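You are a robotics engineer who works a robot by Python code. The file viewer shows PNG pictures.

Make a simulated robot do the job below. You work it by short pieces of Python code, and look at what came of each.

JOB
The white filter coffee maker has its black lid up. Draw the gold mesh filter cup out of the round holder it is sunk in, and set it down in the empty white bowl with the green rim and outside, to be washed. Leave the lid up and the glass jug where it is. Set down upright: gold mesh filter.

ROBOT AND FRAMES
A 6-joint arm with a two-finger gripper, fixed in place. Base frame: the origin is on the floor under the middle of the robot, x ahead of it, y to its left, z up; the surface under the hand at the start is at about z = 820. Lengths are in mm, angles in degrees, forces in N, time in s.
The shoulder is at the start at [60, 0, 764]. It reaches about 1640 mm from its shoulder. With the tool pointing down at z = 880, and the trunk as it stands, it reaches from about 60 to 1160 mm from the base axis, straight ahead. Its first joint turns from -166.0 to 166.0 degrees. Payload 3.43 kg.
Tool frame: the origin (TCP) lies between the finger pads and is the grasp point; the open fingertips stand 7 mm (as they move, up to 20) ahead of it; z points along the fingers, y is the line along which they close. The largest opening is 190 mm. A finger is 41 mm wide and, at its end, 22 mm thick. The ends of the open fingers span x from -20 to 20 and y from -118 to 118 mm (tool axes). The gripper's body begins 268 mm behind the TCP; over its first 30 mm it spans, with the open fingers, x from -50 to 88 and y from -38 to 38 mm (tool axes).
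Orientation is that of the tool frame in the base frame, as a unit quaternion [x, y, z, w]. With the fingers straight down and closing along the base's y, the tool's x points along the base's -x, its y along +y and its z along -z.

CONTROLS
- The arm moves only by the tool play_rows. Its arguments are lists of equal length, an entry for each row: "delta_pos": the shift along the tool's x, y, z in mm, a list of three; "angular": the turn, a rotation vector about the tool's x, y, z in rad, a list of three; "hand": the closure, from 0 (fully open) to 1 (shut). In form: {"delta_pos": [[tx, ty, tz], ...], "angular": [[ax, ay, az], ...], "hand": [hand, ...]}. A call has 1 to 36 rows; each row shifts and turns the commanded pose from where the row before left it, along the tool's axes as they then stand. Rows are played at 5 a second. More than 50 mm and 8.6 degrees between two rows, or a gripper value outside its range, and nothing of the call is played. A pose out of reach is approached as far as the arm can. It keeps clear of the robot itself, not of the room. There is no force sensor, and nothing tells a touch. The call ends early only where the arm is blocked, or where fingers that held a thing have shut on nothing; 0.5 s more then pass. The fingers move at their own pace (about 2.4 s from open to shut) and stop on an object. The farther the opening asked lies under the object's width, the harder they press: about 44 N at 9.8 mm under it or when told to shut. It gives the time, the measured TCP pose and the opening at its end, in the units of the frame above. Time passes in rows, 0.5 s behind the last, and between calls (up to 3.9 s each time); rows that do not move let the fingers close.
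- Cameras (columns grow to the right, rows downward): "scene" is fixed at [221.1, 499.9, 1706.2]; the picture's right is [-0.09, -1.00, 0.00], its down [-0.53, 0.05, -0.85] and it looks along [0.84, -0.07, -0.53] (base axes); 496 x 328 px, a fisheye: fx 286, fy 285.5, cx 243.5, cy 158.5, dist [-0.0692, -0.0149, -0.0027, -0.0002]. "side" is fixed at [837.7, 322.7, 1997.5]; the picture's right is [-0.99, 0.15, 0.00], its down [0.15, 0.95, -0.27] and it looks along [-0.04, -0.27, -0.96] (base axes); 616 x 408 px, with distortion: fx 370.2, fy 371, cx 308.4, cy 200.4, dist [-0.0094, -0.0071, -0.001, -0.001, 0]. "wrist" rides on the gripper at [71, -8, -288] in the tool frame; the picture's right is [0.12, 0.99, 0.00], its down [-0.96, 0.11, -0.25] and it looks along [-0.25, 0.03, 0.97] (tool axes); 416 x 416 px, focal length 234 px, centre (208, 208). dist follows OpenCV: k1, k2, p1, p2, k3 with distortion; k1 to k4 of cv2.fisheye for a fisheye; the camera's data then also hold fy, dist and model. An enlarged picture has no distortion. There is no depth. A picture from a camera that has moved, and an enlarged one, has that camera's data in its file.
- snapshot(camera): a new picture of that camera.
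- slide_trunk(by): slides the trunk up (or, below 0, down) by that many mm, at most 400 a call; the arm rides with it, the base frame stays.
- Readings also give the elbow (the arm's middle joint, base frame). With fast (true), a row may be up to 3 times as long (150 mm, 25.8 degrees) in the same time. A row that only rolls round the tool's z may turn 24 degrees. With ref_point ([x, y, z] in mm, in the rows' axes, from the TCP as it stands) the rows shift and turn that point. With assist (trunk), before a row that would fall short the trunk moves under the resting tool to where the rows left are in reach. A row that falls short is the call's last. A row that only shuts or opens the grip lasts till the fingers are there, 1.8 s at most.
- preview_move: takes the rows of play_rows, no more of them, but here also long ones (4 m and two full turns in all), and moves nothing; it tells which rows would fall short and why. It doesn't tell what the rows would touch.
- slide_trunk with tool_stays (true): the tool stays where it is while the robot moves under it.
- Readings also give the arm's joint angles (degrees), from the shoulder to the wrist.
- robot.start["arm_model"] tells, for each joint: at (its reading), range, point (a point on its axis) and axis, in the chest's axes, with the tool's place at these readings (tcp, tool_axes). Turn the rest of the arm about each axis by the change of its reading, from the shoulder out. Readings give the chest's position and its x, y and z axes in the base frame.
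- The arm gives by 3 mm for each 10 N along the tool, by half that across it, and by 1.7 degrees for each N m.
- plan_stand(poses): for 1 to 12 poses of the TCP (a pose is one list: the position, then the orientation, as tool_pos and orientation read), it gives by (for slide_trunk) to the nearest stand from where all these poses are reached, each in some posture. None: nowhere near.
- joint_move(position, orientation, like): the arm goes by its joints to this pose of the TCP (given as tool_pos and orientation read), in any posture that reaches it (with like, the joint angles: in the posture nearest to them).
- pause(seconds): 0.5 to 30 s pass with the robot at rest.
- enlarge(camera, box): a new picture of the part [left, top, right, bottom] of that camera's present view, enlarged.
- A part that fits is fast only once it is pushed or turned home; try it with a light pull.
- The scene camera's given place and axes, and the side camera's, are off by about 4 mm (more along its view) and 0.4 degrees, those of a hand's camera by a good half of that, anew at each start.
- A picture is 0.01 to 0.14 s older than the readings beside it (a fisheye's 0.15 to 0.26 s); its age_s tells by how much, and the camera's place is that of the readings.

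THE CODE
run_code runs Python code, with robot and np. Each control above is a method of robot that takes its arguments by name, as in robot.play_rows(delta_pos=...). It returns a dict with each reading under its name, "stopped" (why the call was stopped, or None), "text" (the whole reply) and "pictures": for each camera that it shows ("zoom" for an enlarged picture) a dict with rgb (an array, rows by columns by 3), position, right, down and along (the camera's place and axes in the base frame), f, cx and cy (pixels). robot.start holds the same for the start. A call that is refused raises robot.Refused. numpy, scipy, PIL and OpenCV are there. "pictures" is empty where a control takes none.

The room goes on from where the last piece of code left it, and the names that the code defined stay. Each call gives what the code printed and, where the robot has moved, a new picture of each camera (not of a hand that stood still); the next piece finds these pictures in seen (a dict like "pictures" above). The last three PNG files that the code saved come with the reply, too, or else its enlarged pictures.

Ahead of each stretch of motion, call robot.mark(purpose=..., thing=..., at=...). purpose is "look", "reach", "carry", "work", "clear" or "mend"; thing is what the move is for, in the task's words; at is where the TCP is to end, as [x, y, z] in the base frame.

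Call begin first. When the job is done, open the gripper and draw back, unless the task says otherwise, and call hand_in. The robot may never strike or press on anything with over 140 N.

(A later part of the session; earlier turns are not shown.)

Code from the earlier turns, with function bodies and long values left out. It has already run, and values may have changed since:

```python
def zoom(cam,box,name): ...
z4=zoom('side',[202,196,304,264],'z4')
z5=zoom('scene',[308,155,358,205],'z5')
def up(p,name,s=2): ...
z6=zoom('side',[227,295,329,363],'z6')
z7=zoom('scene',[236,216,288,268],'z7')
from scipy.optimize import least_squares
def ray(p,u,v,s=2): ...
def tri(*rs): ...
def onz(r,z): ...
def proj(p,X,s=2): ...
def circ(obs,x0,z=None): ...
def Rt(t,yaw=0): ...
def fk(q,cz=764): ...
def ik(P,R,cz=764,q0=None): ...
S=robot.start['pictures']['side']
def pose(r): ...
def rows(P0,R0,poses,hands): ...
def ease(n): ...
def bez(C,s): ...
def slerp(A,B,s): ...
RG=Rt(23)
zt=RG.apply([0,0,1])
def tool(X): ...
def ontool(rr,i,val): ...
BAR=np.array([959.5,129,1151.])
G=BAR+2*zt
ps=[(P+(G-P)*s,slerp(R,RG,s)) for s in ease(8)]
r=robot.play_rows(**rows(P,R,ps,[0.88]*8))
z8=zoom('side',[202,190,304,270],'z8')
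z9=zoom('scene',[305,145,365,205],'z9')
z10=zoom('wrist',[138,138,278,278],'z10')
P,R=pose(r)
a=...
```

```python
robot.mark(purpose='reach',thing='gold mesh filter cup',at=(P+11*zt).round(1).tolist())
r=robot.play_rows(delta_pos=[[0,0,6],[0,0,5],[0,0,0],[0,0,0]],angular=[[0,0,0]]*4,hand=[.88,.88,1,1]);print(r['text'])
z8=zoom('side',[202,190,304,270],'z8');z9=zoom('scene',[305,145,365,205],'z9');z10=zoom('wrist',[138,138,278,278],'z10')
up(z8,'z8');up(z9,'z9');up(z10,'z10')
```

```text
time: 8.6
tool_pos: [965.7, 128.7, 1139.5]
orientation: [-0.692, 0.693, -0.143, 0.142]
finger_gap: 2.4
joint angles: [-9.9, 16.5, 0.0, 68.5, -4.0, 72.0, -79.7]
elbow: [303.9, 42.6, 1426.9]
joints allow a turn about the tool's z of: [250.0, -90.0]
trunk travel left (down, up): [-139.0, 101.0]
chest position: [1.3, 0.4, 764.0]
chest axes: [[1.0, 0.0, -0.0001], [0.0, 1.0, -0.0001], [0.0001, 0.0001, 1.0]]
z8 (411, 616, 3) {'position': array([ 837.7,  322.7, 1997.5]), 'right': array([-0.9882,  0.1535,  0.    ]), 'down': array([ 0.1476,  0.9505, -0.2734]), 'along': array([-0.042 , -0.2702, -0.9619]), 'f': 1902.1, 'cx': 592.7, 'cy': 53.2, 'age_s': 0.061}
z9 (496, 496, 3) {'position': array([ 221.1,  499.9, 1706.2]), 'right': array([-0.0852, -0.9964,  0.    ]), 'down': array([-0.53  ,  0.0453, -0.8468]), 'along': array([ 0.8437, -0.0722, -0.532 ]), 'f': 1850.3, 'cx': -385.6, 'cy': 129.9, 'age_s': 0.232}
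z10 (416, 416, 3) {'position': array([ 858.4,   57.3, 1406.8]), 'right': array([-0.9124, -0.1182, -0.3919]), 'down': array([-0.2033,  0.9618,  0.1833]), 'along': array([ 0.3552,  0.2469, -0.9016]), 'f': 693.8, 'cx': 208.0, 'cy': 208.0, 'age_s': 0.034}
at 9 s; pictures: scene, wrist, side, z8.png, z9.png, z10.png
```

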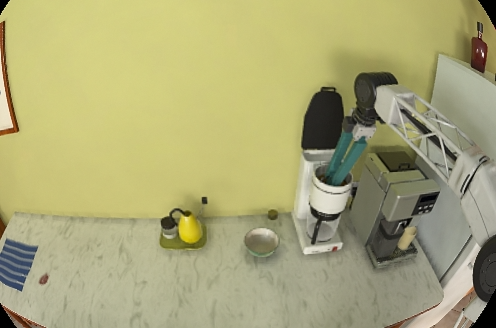

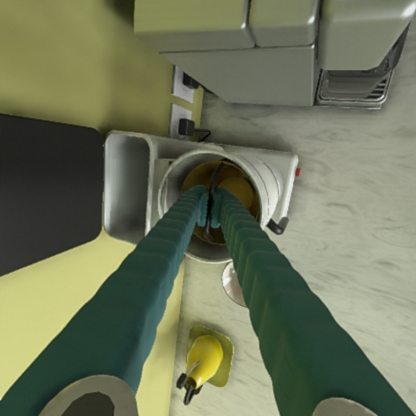

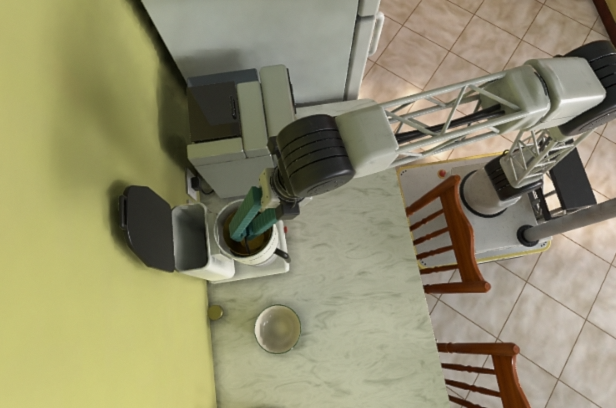

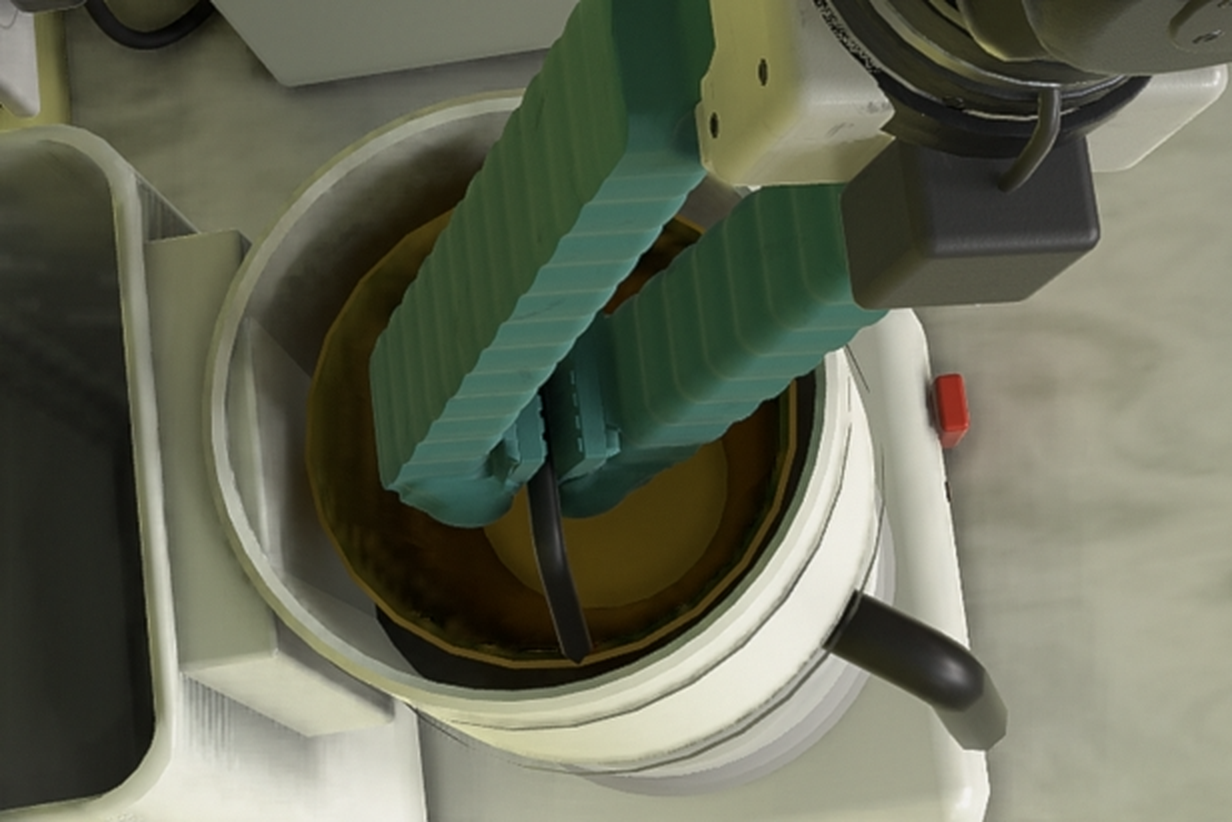

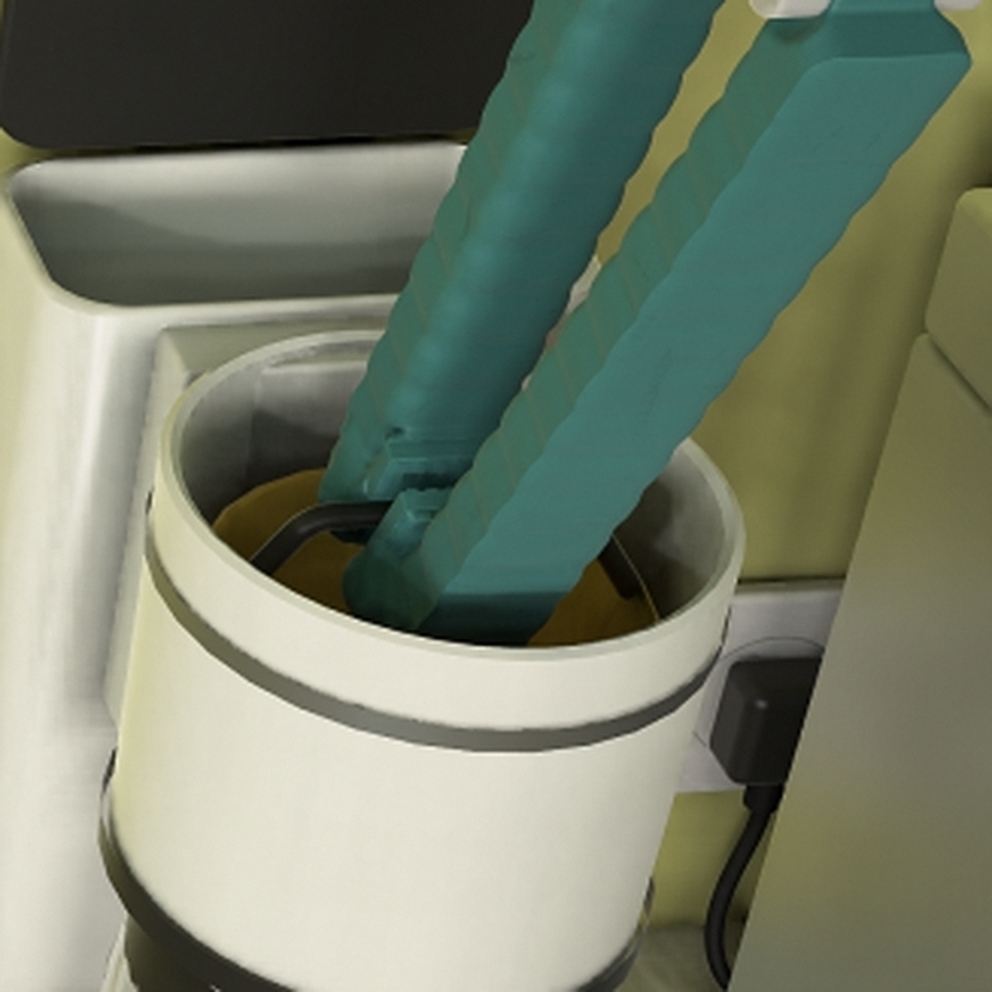

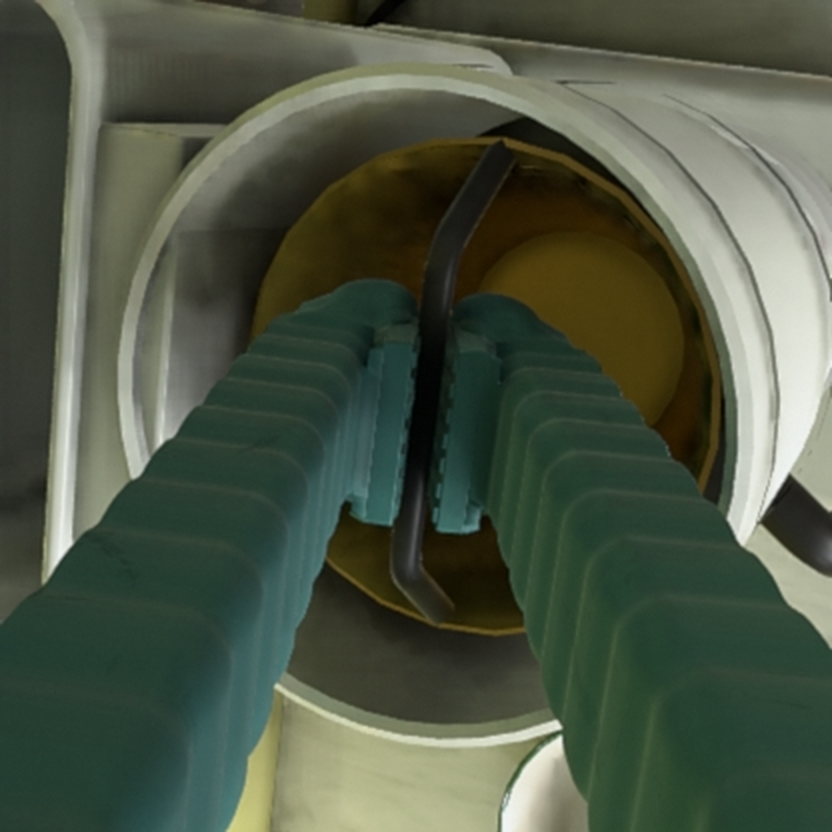

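```python
PG,RGm=pose(r);zG=z10
UP=PG+[0,0,152]
A=rows(PG,RGm,[(PG+(UP-PG)*s,RGm) for s in ease(12)],[1]*12)
t=robot.preview_move(**A)['text'];print(t)
if 'every row is in reach' in t:
    robot.mark(purpose='carry',thing='gold mesh filter cup',at=UP.round(1).tolist())
    r=robot.play_rows(**A);print(r['text'])
    z8=zoom('side',[170,160,320,270],'z8');z9=zoom('scene',[300,115,385,200],'z9');z10=zoom('wrist',[138,138,278,278],'z10')
    up(z8,'z8');up(z9,'z9');up(z10,'z10')
```

```text
every row is in reach
time: 11.5
tool_pos: [966.0, 128.7, 1292.3]
orientation: [-0.692, 0.693, -0.143, 0.142]
finger_gap: 2.4
joint angles: [-9.9, 22.7, 0.0, 40.4, -3.8, 93.8, -81.2]
elbow: [373.0, 54.1, 1399.9]
joints allow a turn about the tool's z of: [250.0, -90.0]
trunk travel left (down, up): [-139.0, 101.0]
chest position: [1.3, 0.4, 764.0]
chest axes: [[1.0, 0.0, -0.0001], [0.0, 1.0, -0.0001], [0.0001, 0.0001, 1.0]]
z8 (411, 616, 3) {'position': array([ 837.7,  322.7, 1997.5]), 'right': array([-0.9882,  0.1535,  0.    ]), 'down': array([ 0.1476,  0.9505, -0.2734]), 'along': array([-0.042 , -0.2702, -0.9619]), 'f': 1382.9, 'cx': 544.9, 'cy': 150.5, 'age_s': 0.098}
z9 (496, 496, 3) {'position': array([ 221.1,  499.9, 1706.2]), 'right': array([-0.0852, -0.9964,  0.    ]), 'down': array([-0.53  ,  0.0453, -0.8468]), 'along': array([ 0.8437, -0.0722, -0.532 ]), 'f': 1387.1, 'cx': -278.6, 'cy': 253.2, 'age_s': 0.202}
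z10 (416, 416, 3) {'position': array([ 860. ,   56.4, 1558.4]), 'right': array([-0.9119, -0.1201, -0.3925]), 'down': array([-0.2052,  0.9616,  0.1824]), 'along': array([ 0.3555,  0.2468, -0.9015]), 'f': 693.8, 'cx': 208.0, 'cy': 208.0, 'age_s': 0.037}
at 11 s; pictures: scene, wrist, side, z8.png, z9.png, z10.png
```

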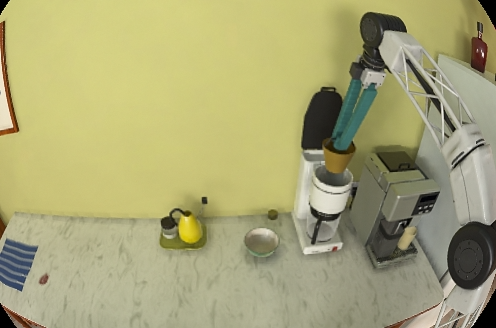

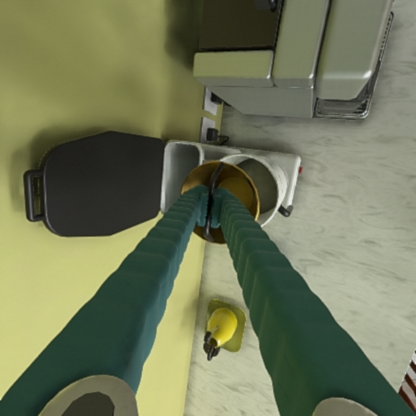

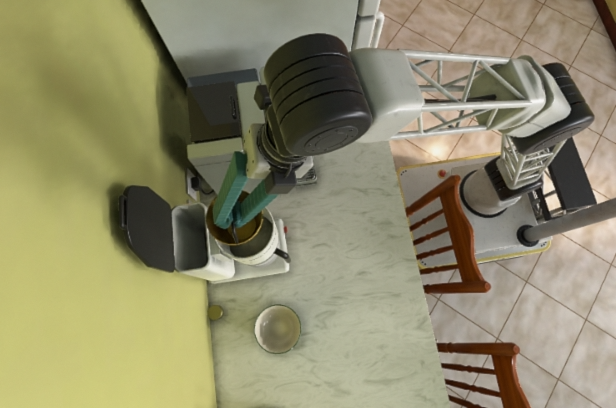

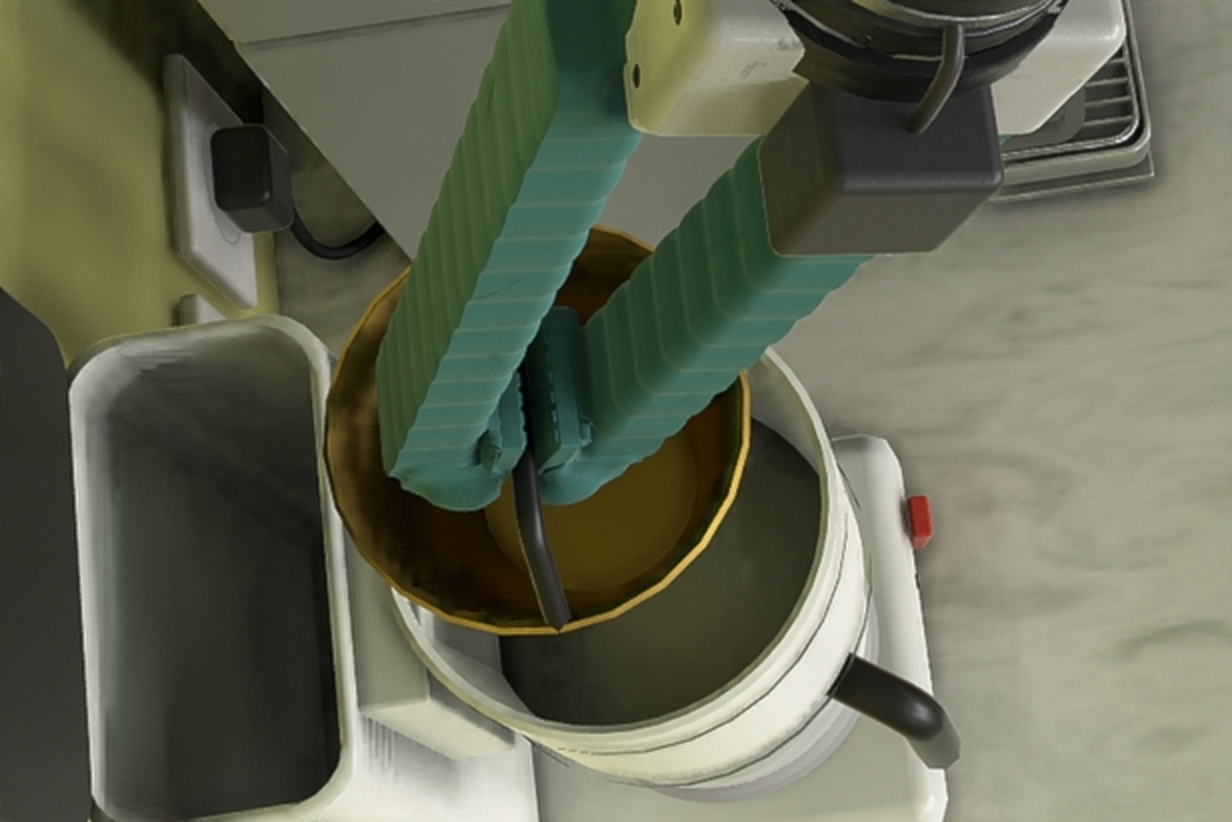

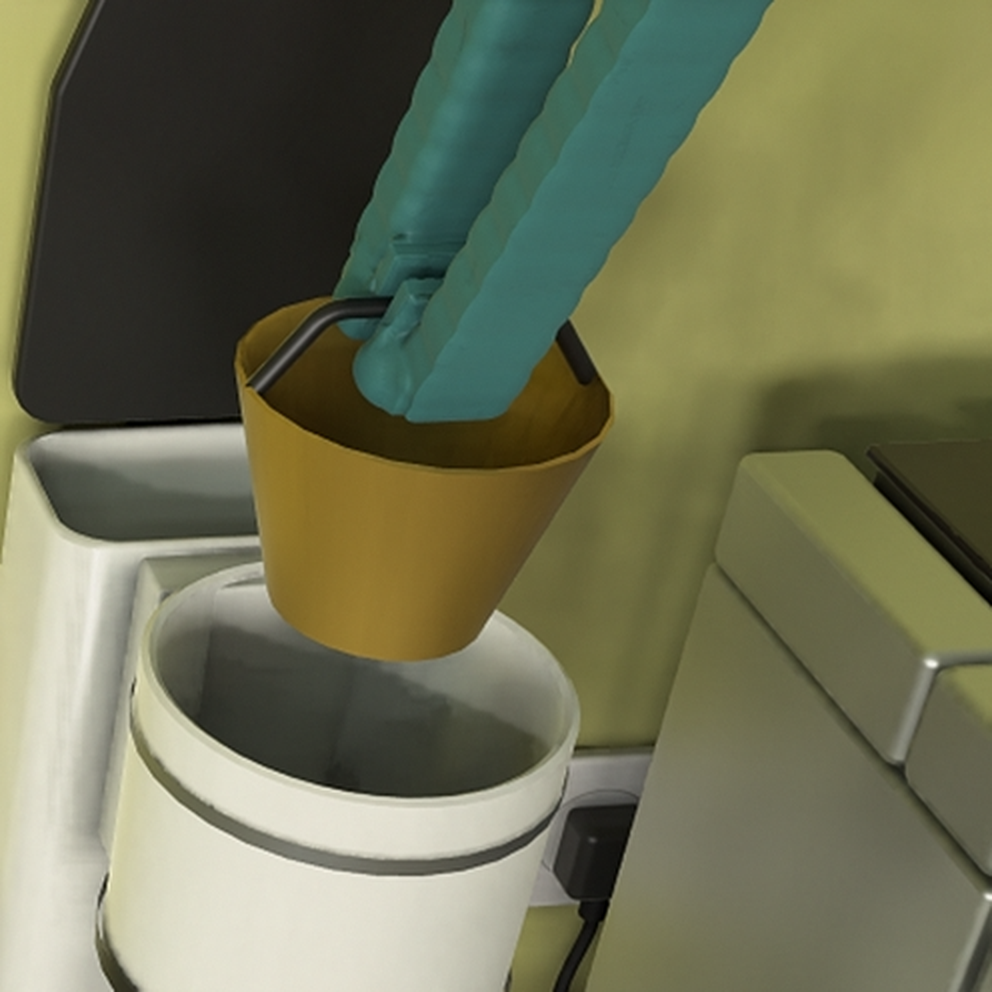

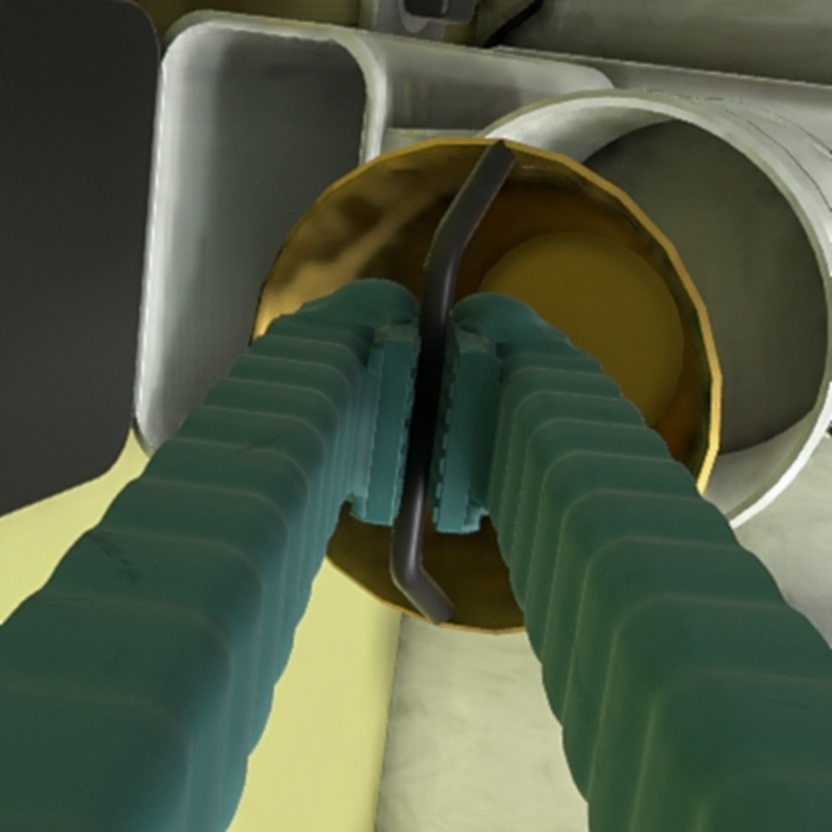

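```python
P,R=pose(r)
print('rim',circ([(z8,[(327,440),(345,520),(440,612),(540,635),(660,592),(738,490),(749,400),(600,226),(370,305)]),(z9,[(235,355),(260,322),(320,298),(614,405),(590,444),(470,470),(340,444)]),(z10,[(460,138),(330,186),(262,305),(620,190),(720,375),(705,487),(490,634),(350,578)])],[958,128,1273,57]))
print('inner bottom',circ([(z8,[(696,485),(590,590),(487,515),(660,560),(680,432)]),(z10,[(570,231),(490,272),(650,265),(683,340),(658,418)])],[958,128,1195,32]))
pts=[(272,603),(300,630),(350,653),(410,661),(450,655),(475,638)]
def f(x):return [np.linalg.norm(onz(ray(z9,u,v),x[0])[:2]-[958,x[2]])-x[1] for u,v in pts]
s=least_squares(f,[1190,34,128]);print('outer bottom z,r,y',s.x,s.fun.round(1))
print('bowl floor',circ([(z6,[(516,400),(748,395),(632,278),(632,516)]),(z7,[(383,578),(581,580),(484,502)])],[932,370,830,30]))
print('bowl rim side only',circ([(z6,[(620,118),(335,420),(892,400),(605,708),(440,187),(790,180),(430,642),(790,640)])],[920,350,887,65],z=887))
print('bowl outer lowest',[onz(ray(z7,497,699),z).round(1) for z in (820,830,840,850)])
```

```text
rim (array([ 958.8,  127.4, 1273. ,   56.7]), array([-0.9,  0.1,  1.3,  3.2,  3.5,  2.6,  1. , -1.6, -1.1, -1. , -2.2,
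       -0.6,  2.6,  1.3, -0.4, -2.6,  0.4,  1.9,  0.5, -0.7, -2.2, -2.9,
       -1.6, -0.7]))
inner bottom (array([ 960.7,  128.1, 1188.1,   31.7]), array([ 2. ,  0.4, -1.9,  1.4,  0.7,  0.8,  1.4, -0.8, -1.9, -2.1]))
outer bottom z,r,y [1187.81529798   34.41936815  125.14269563] [ 0.3 -0.4 -0.   0.1  0.3 -0.3]
bowl floor (array([932.4, 370.2, 835.3,  28.3]), array([ 0.7,  0.2, -2.6,  1.7, -1.8,  2.5, -0.7]))
bowl rim side only (array([933.4, 372.2, 886.8,  65.9]), array([ 0.1, -0.2, -0.3, -0.2, -0. ,  0.1,  0.2,  0.2]))
bowl outer lowest [array([901.8, 367.4, 820. ]), array([894.1, 368.9, 830. ]), array([886.5, 370.4, 840. ]), array([878.8, 371.9, 850. ])]
at 11 s; pictures: none, as the robot has not moved
```

```python
B=np.array([933.5+7,371,975.])
C=[P,P+[-15,210,10],B+[0,10,330],B]
# arc-length timing
u=np.linspace(0,1,400);pp=np.array([bez(C,s) for s in u]);L=np.r_[0,np.cumsum(np.linalg.norm(np.diff(pp,axis=0),axis=1))]
ps=[(bez(C,np.interp(s*L[-1],L,u)),R) for s in ease(22)]
print(np.round([p for p,_ in ps]))
A=rows(P,R,ps,[1]*22)
t=robot.preview_move(**A)['text'];print(t)
ok=all(p[2]-103>1172 or p[1]>128+72+57+15 for p,_ in ps);print(ok)
if ok and 'every row is in reach' in t:
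    robot.mark(purpose='carry',thing='gold mesh filter cup',at=B.round(1).tolist())
    r=robot.play_rows(**A);print(r['text'])
    z8=zoom('side',[227,295,329,363],'z8');z9=zoom('scene',[236,216,288,268],'z9');z10=zoom('wrist',[138,138,278,278],'z10')
    up(z8,'z8');up(z9,'z9');up(z10,'z10')
```

```text
[[ 966.  132. 1292.]
 [ 965.  140. 1293.]
 [ 964.  154. 1293.]
 [ 963.  173. 1294.]
 [ 961.  195. 1295.]
 [ 959.  221. 1295.]
 [ 956.  250. 1294.]
 [ 953.  280. 1290.]
 [ 950.  311. 1278.]
 [ 947.  336. 1257.]
 [ 945.  353. 1227.]
 [ 943.  362. 1193.]
 [ 942.  368. 1160.]
 [ 942.  370. 1127.]
 [ 941.  372. 1096.]
 [ 941.  372. 1068.]
 [ 941.  372. 1042.]
 [ 941.  372. 1019.]
 [ 941.  372. 1001.]
 [ 941.  371.  987.]
 [ 941.  371.  978.]
 [ 940.  371.  975.]]
every row is in reach
True
time: 16.1
tool_pos: [939.1, 370.4, 973.5]
orientation: [-0.693, 0.693, -0.138, 0.143]
finger_gap: 2.4
joint angles: [-27.2, 20.7, 0.0, 80.6, -11.8, 58.5, -58.3]
elbow: [324.4, 135.7, 1409.4]
joints allow a turn about the tool's z of: [230.0, -110.0]
trunk travel left (down, up): [-139.0, 101.0]
chest position: [1.3, 0.4, 764.0]
chest axes: [[1.0, 0.0, -0.0001], [0.0, 1.0, -0.0002], [0.0001, 0.0002, 1.0]]
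z8 (411, 616, 3) {'position': array([ 837.7,  322.7, 1997.5]), 'right': array([-0.9882,  0.1535,  0.    ]), 'down': array([ 0.1476,  0.9505, -0.2734]), 'along': array([-0.042 , -0.2702, -0.9619]), 'f': 2225.8, 'cx': 490.9, 'cy': -568.6, 'age_s': 0.06}
z9 (496, 496, 3) {'position': array([ 221.1,  499.9, 1706.2]), 'right': array([-0.0852, -0.9964,  0.    ]), 'down': array([-0.53  ,  0.0453, -0.8468]), 'along': array([ 0.8437, -0.0722, -0.532 ]), 'f': 1850.3, 'cx': 118.6, 'cy': -323.3, 'age_s': 0.231}
z10 (416, 416, 3) {'position': array([ 833.8,  297.6, 1240. ]), 'right': array([-0.9144, -0.1148, -0.3883]), 'down': array([-0.2007,  0.9613,  0.1884]), 'along': array([ 0.3517,  0.2502, -0.902 ]), 'f': 693.8, 'cx': 208.0, 'cy': 208.0, 'age_s': 0.032}
at 16 s; pictures: scene, wrist, side, z8.png, z9.png, z10.png
```

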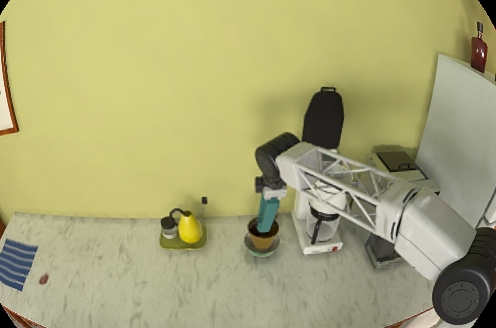

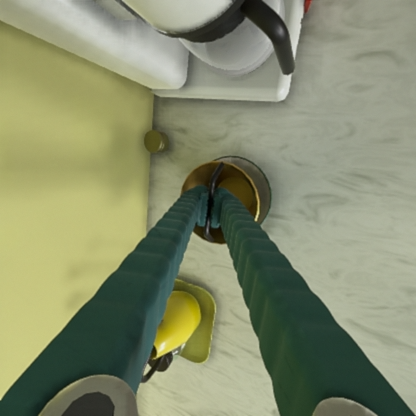

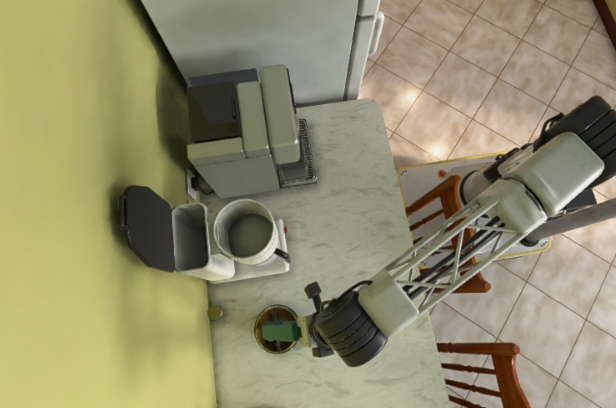

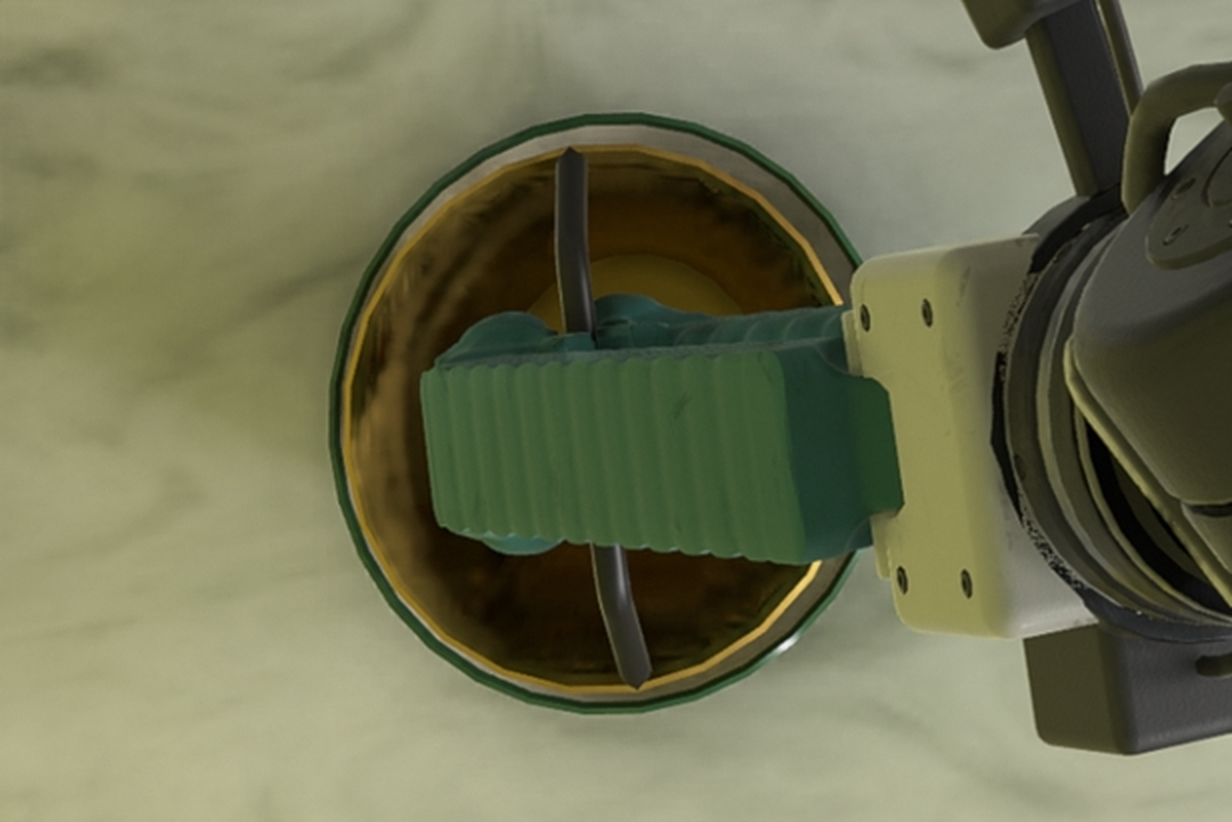

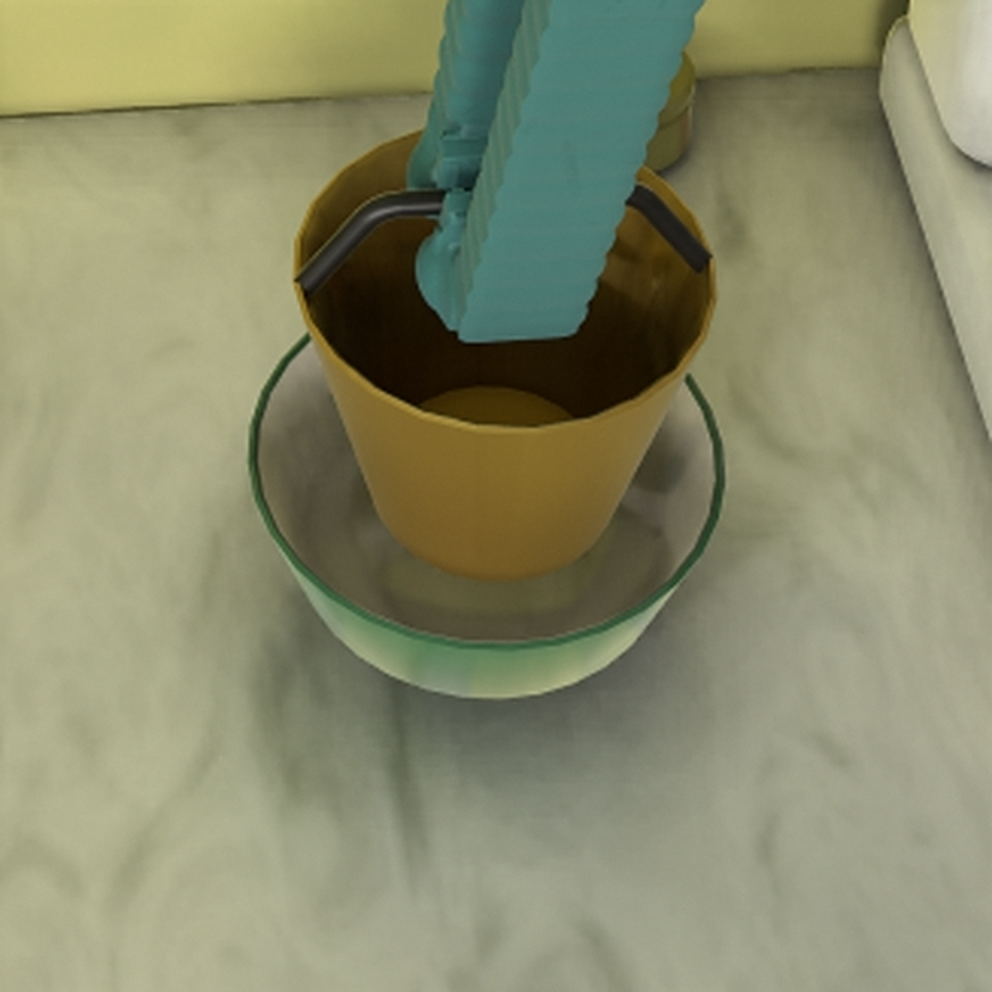

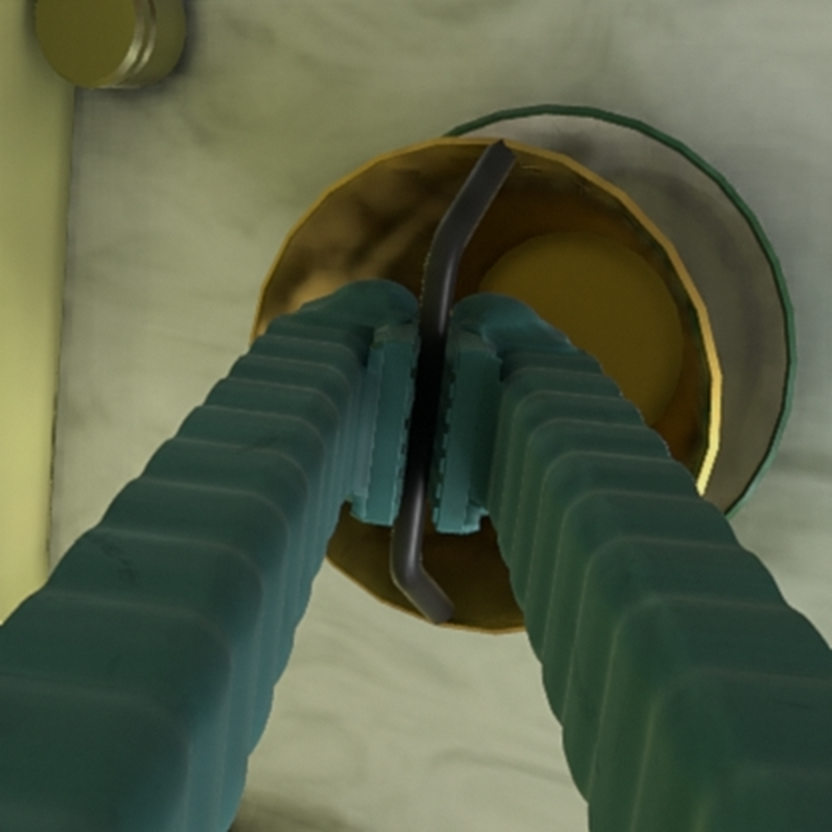

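```python
P,R=pose(r)
sp=[(341,420),(372,295),(480,177),(620,145),(740,187),(812,250),(385,580),(490,672),(610,694),(730,660),(810,580)]
cp=[(294,260),(318,196),(380,143),(718,280),(690,212),(680,372),(590,424),(500,433),(400,412),(320,345)]
print('rim',circ([(z8,sp),(z9,cp)],[932,370,955,57]))
print('rim side',circ([(z8,sp)],[932,370,955,57],z=955))
print('rim scene',circ([(z9,cp)],[932,370,955,57],z=955))
print('bowl scene',circ([(z7,[(480,279),(253,450),(720,470),(500,646),(320,328),(650,338),(310,577),(660,590)])],[932,370,887,65],z=887))
print('bowl wrist',circ([(z10,[(460,131),(550,108),(650,130),(740,205),(790,330),(780,430),(740,505)])],[932,370,887,65],z=887))
print('rim wrist',circ([(z10,[(460,138),(330,186),(262,305),(620,190),(720,375),(705,487),(490,634),(350,578)])],[932,370,955,57],z=955))
pts=[(395,538),(420,560),(460,576),(500,581),(550,572),(590,548)]
def f(x):return [np.linalg.norm(onz(ray(z9,u,v),x[0])[:2]-[931.5,x[2]])-34 for u,v in pts]
s=least_squares(f,[870,34,370]);print('outer bottom',s.x,s.fun.round(1))
print('inner bottom far edge',[onz(ray(z9,495,387),z).round(1) for z in (870,875,880)])
print('wall/counter',tri(ray(z7,628,68),ray(z10,88,30)), onz(ray(z7,790,71),820), onz(ray(z10,60,300),820),onz(ray(S,212,350,1),820))
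```

```text
rim (array([929.3, 368.5, 963. ,  57.3]), array([ 0.2, -0.4, -0.6, -1.4, -1.9, -0.6,  1. ,  1.3,  1.1,  1.7,  0.7,
       -1.9, -1.8, -0.4,  2. ,  1. ,  1.1,  0.5, -0.2,  0.2, -1.5]))
rim side (array([930.4, 370.2, 952.3,  57.8]), array([-0.1, -0. ,  0.4, -0. , -0.7,  0.3,  0. , -0.1, -0.3,  0.5, -0.1]))
rim scene (array([ 936.7,  365.5, 2340.9,   57.9]), array([-0.4, -0.3,  0.6,  0.5, -0.4, -0.2, -0.2, -0.3,  0.9, -0.2]))
bowl scene (array([932.8, 368.7, 887. ,  65.9]), array([ 0.2, -0.2,  0. ,  0.1, -0.4,  0.3,  0.5, -0.5]))
bowl wrist (array([936.2, 370.6, 888.3,  64.1]), array([-0.3,  0.3,  0.2, -0.2, -0.1, -0.1,  0.2]))
rim wrist (array([932.9, 368.7, 954.8,  55.9]), array([-0. ,  0.7, -0.8,  0.1, -0.1, -0.3,  0.4,  0.1]))
outer bottom [875.23472305  32.1613771  366.54713847] [ 0.1  0.3 -0.1 -0.2 -0.1  0.3]
inner bottom far edge [array([971.8, 359.7, 870. ]), array([967.3, 360.5, 875. ]), array([962.8, 361.4, 880. ])]
wall/counter (array([1093.3,  300.5,  879.6]), [1.5, 1.5]) [1148.27975044  229.83510545  820.        ] [1143.63218373  399.76156556  820.        ] [1139.62660269  403.87819771  820.        ]
at 16 s; pictures: none, as the robot has not moved
```

```python
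D=P+[3.0,2,-41]
robot.mark(purpose='carry',thing='gold mesh filter cup',at=D.round(1).tolist())
ps=[(P+np.array([3.0*min(1,2*s),2*min(1,2*s),-41*s]),R) for s in ease(9)]
zprev=(z8,z9,z10)
r=robot.play_rows(**rows(P,R,ps,[1]*9));print(r['text'])
z8=zoom('side',[227,295,329,363],'z8');z9=zoom('scene',[236,216,288,268],'z9');z10=zoom('wrist',[138,138,278,278],'z10')
up(z8,'z8');up(z9,'z9');up(z10,'z10')
```

```text
time: 18.1
tool_pos: [942.7, 374.5, 934.9]
orientation: [0.693, -0.693, 0.143, -0.14]
finger_gap: 2.4
joint angles: [-27.5, 21.6, 0.0, 83.5, -13.0, 54.9, -56.9]
elbow: [330.7, 140.5, 1401.1]
joints allow a turn about the tool's z of: [230.0, -110.0]
trunk travel left (down, up): [-139.0, 101.0]
chest position: [1.2, 0.4, 764.1]
chest axes: [[1.0, 0.0, 0.0], [0.0, 1.0, -0.0001], [0.0, 0.0001, 1.0]]
z8 (411, 616, 3) {'position': array([ 837.7,  322.7, 1997.5]), 'right': array([-0.9882,  0.1535,  0.    ]), 'down': array([ 0.1476,  0.9505, -0.2734]), 'along': array([-0.042 , -0.2702, -0.9619]), 'f': 2225.8, 'cx': 490.9, 'cy': -568.6, 'age_s': 0.05}
z9 (496, 496, 3) {'position': array([ 221.1,  499.9, 1706.2]), 'right': array([-0.0852, -0.9964,  0.    ]), 'down': array([-0.53  ,  0.0453, -0.8468]), 'along': array([ 0.8437, -0.0722, -0.532 ]), 'f': 1850.3, 'cx': 118.6, 'cy': -323.3, 'age_s': 0.221}
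z10 (416, 416, 3) {'position': array([ 838.3,  303.3, 1203.2]), 'right': array([-0.9133, -0.1194, -0.3893]), 'down': array([-0.202 ,  0.963 ,  0.1786]), 'along': array([ 0.3536,  0.2418, -0.9036]), 'f': 693.8, 'cx': 208.0, 'cy': 208.0, 'age_s': 0.023}
at 18 s; pictures: scene, wrist, side, z8.png, z9.png, z10.png
```

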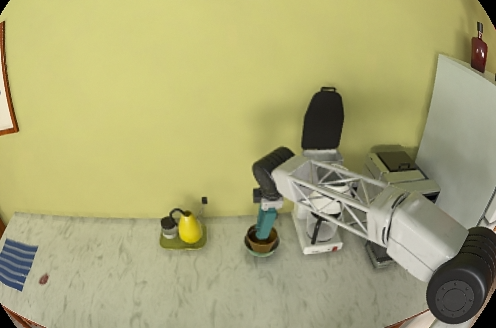

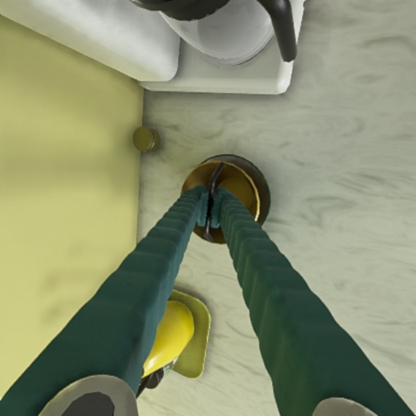

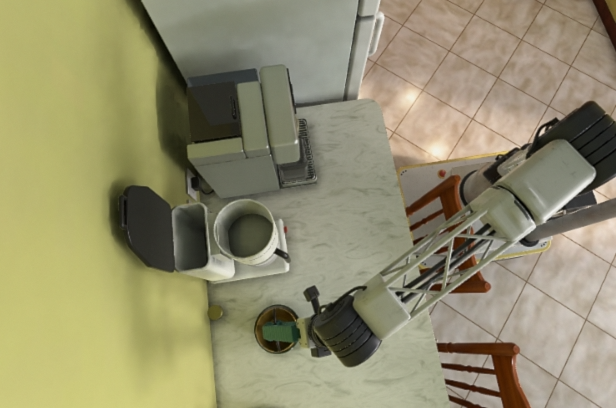

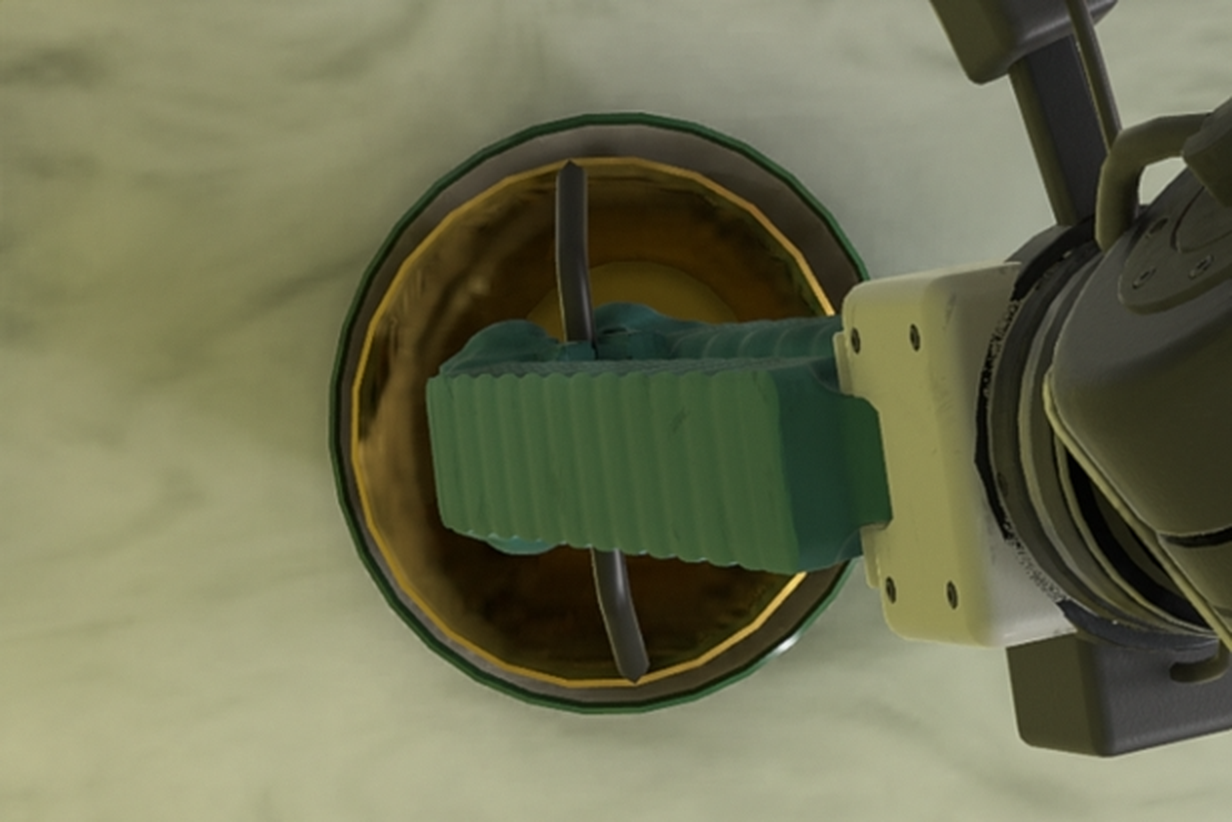

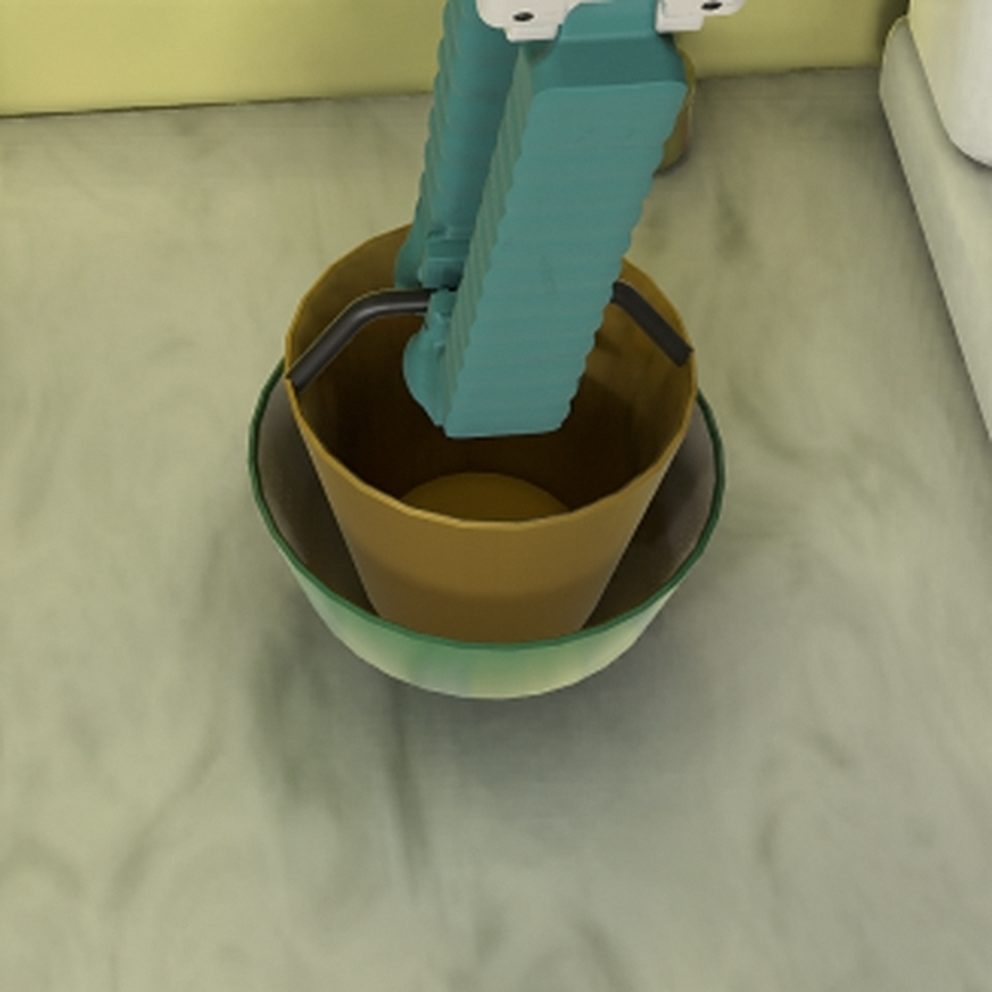

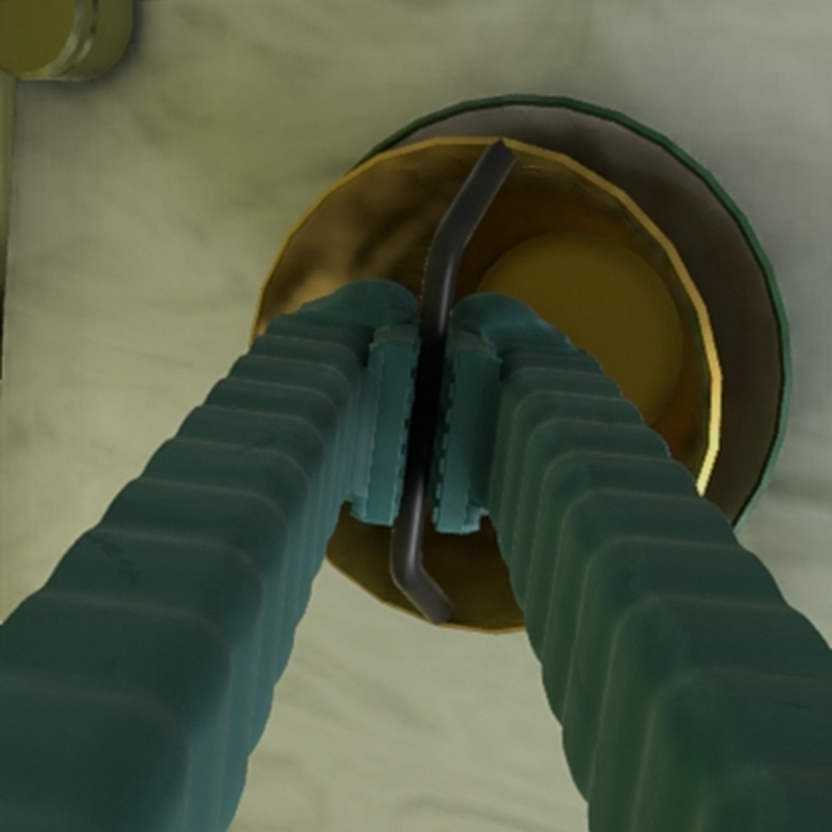

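```python
import cv2
for a,b,c,d in [((638,686),(302,285),(636,680),(291,383)),((571,150),(707,264),(571,162),(688,356))]:
    p0=tri(ray(zprev[0],*a),ray(zprev[1],*b))[0];p1=tri(ray(z8,*c),ray(z9,*d))[0];print(p0,p1,p1-p0)
print(fk([-27.2,20.7,0,80.6,-11.8,58.5,-58.3])[0],fk(r['joint angles'])[0])
def shift(a,b,box):
    g=lambda p:cv2.cvtColor(p['rgb'],cv2.COLOR_RGB2GRAY)[box[1]:box[3],box[0]:box[2]].astype(np.float32)
    M=np.eye(2,3,dtype=np.float32);c,M=cv2.findTransformECC(g(a),g(b),M,cv2.MOTION_TRANSLATION);return round(c,2),M[:,2].round(2)
print(shift(zprev[2],z10,(230,64,275,95)),shift(zprev[2],z10,(195,280,250,322)),shift(zprev[2],z10,(245,108,335,160)))
```

```text
[928.6 423.9 963.3] [932.5 426.5 921.6] [  3.9   2.6 -41.7]
[929.  312.1 960.6] [932.8 314.2 921.1] [  3.8   2.1 -39.5]
[940.33494875 370.64919104 973.40112269] [944.54589525 373.92315064 935.47259262]
(0.74, array([-2.77,  3.43], dtype=float32)) (1.0, array([-0.04, -0.02], dtype=float32)) (0.95, array([-1.02,  0.08], dtype=float32))
at 18 s; pictures: none, as the robot has not moved
```

```python
P,R=pose(r)
robot.mark(purpose='carry',thing='gold mesh filter cup',at=(P+[0,0,-4]).round(1).tolist())
zprev=(z8,z9,z10)
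r=robot.play_rows(**rows(P,R,[(P+[0,0,-4*s],R) for s in (.4,.75,1)],[1]*3));print(r['text'])
z8=zoom('side',[227,295,329,363],'z8');z9=zoom('scene',[236,216,288,268],'z9');z10=zoom('wrist',[138,138,278,278],'z10')
up(z8,'z8');up(z9,'z9');up(z10,'z10')
print('in grip',shift(zprev[2],z10,(230,64,275,95)),shift(zprev[2],z10,(195,280,250,322)),shift(zprev[2],z10,(245,108,335,160)))
print('scene',shift(zprev[1],z9,(175,235,310,275)),'expected',(np.array(proj(z9,[880,370,918],1))-proj(z9,[880,370,922],1)))
```

```text
time: 19.2
tool_pos: [942.0, 374.8, 933.5]
orientation: [-0.692, 0.693, -0.141, 0.143]
finger_gap: 2.4
joint angles: [-27.4, 21.5, 0.0, 83.9, -12.8, 54.5, -56.9]
elbow: [325.6, 141.3, 1405.7]
joints allow a turn about the tool's z of: [230.0, -110.0]
trunk travel left (down, up): [-139.0, 101.0]
chest position: [1.0, 0.3, 764.1]
chest axes: [[1.0, 0.0, 0.0003], [0.0, 1.0, 0.0], [-0.0003, 0.0, 1.0]]
z8 (411, 616, 3) {'position': array([ 837.7,  322.7, 1997.5]), 'right': array([-0.9882,  0.1535,  0.    ]), 'down': array([ 0.1476,  0.9505, -0.2734]), 'along': array([-0.042 , -0.2702, -0.9619]), 'f': 2225.8, 'cx': 490.9, 'cy': -568.6, 'age_s': 0.096}
z9 (496, 496, 3) {'position': array([ 221.1,  499.9, 1706.2]), 'right': array([-0.0852, -0.9964,  0.    ]), 'down': array([-0.53  ,  0.0453, -0.8468]), 'along': array([ 0.8437, -0.0722, -0.532 ]), 'f': 1850.3, 'cx': 118.6, 'cy': -323.3, 'age_s': 0.233}
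z10 (416, 416, 3) {'position': array([ 835.9,  301.8, 1202. ]), 'right': array([-0.9131, -0.1178, -0.3904]), 'down': array([-0.2028,  0.9618,  0.1842]), 'along': array([ 0.3537,  0.2473, -0.9021]), 'f': 693.8, 'cx': 208.0, 'cy': 208.0, 'age_s': 0.035}
in grip (0.97, array([-0.37,  0.02], dtype=float32)) (1.0, array([-0.22, -0.07], dtype=float32)) (0.99, array([-0.71, -0.48], dtype=float32))
scene (0.98, array([0.74, 1.45], dtype=float32)) expected [-0.29832477  5.10772627]
at 19 s; pictures: scene, wrist, side, z8.png, z9.png, z10.png
```

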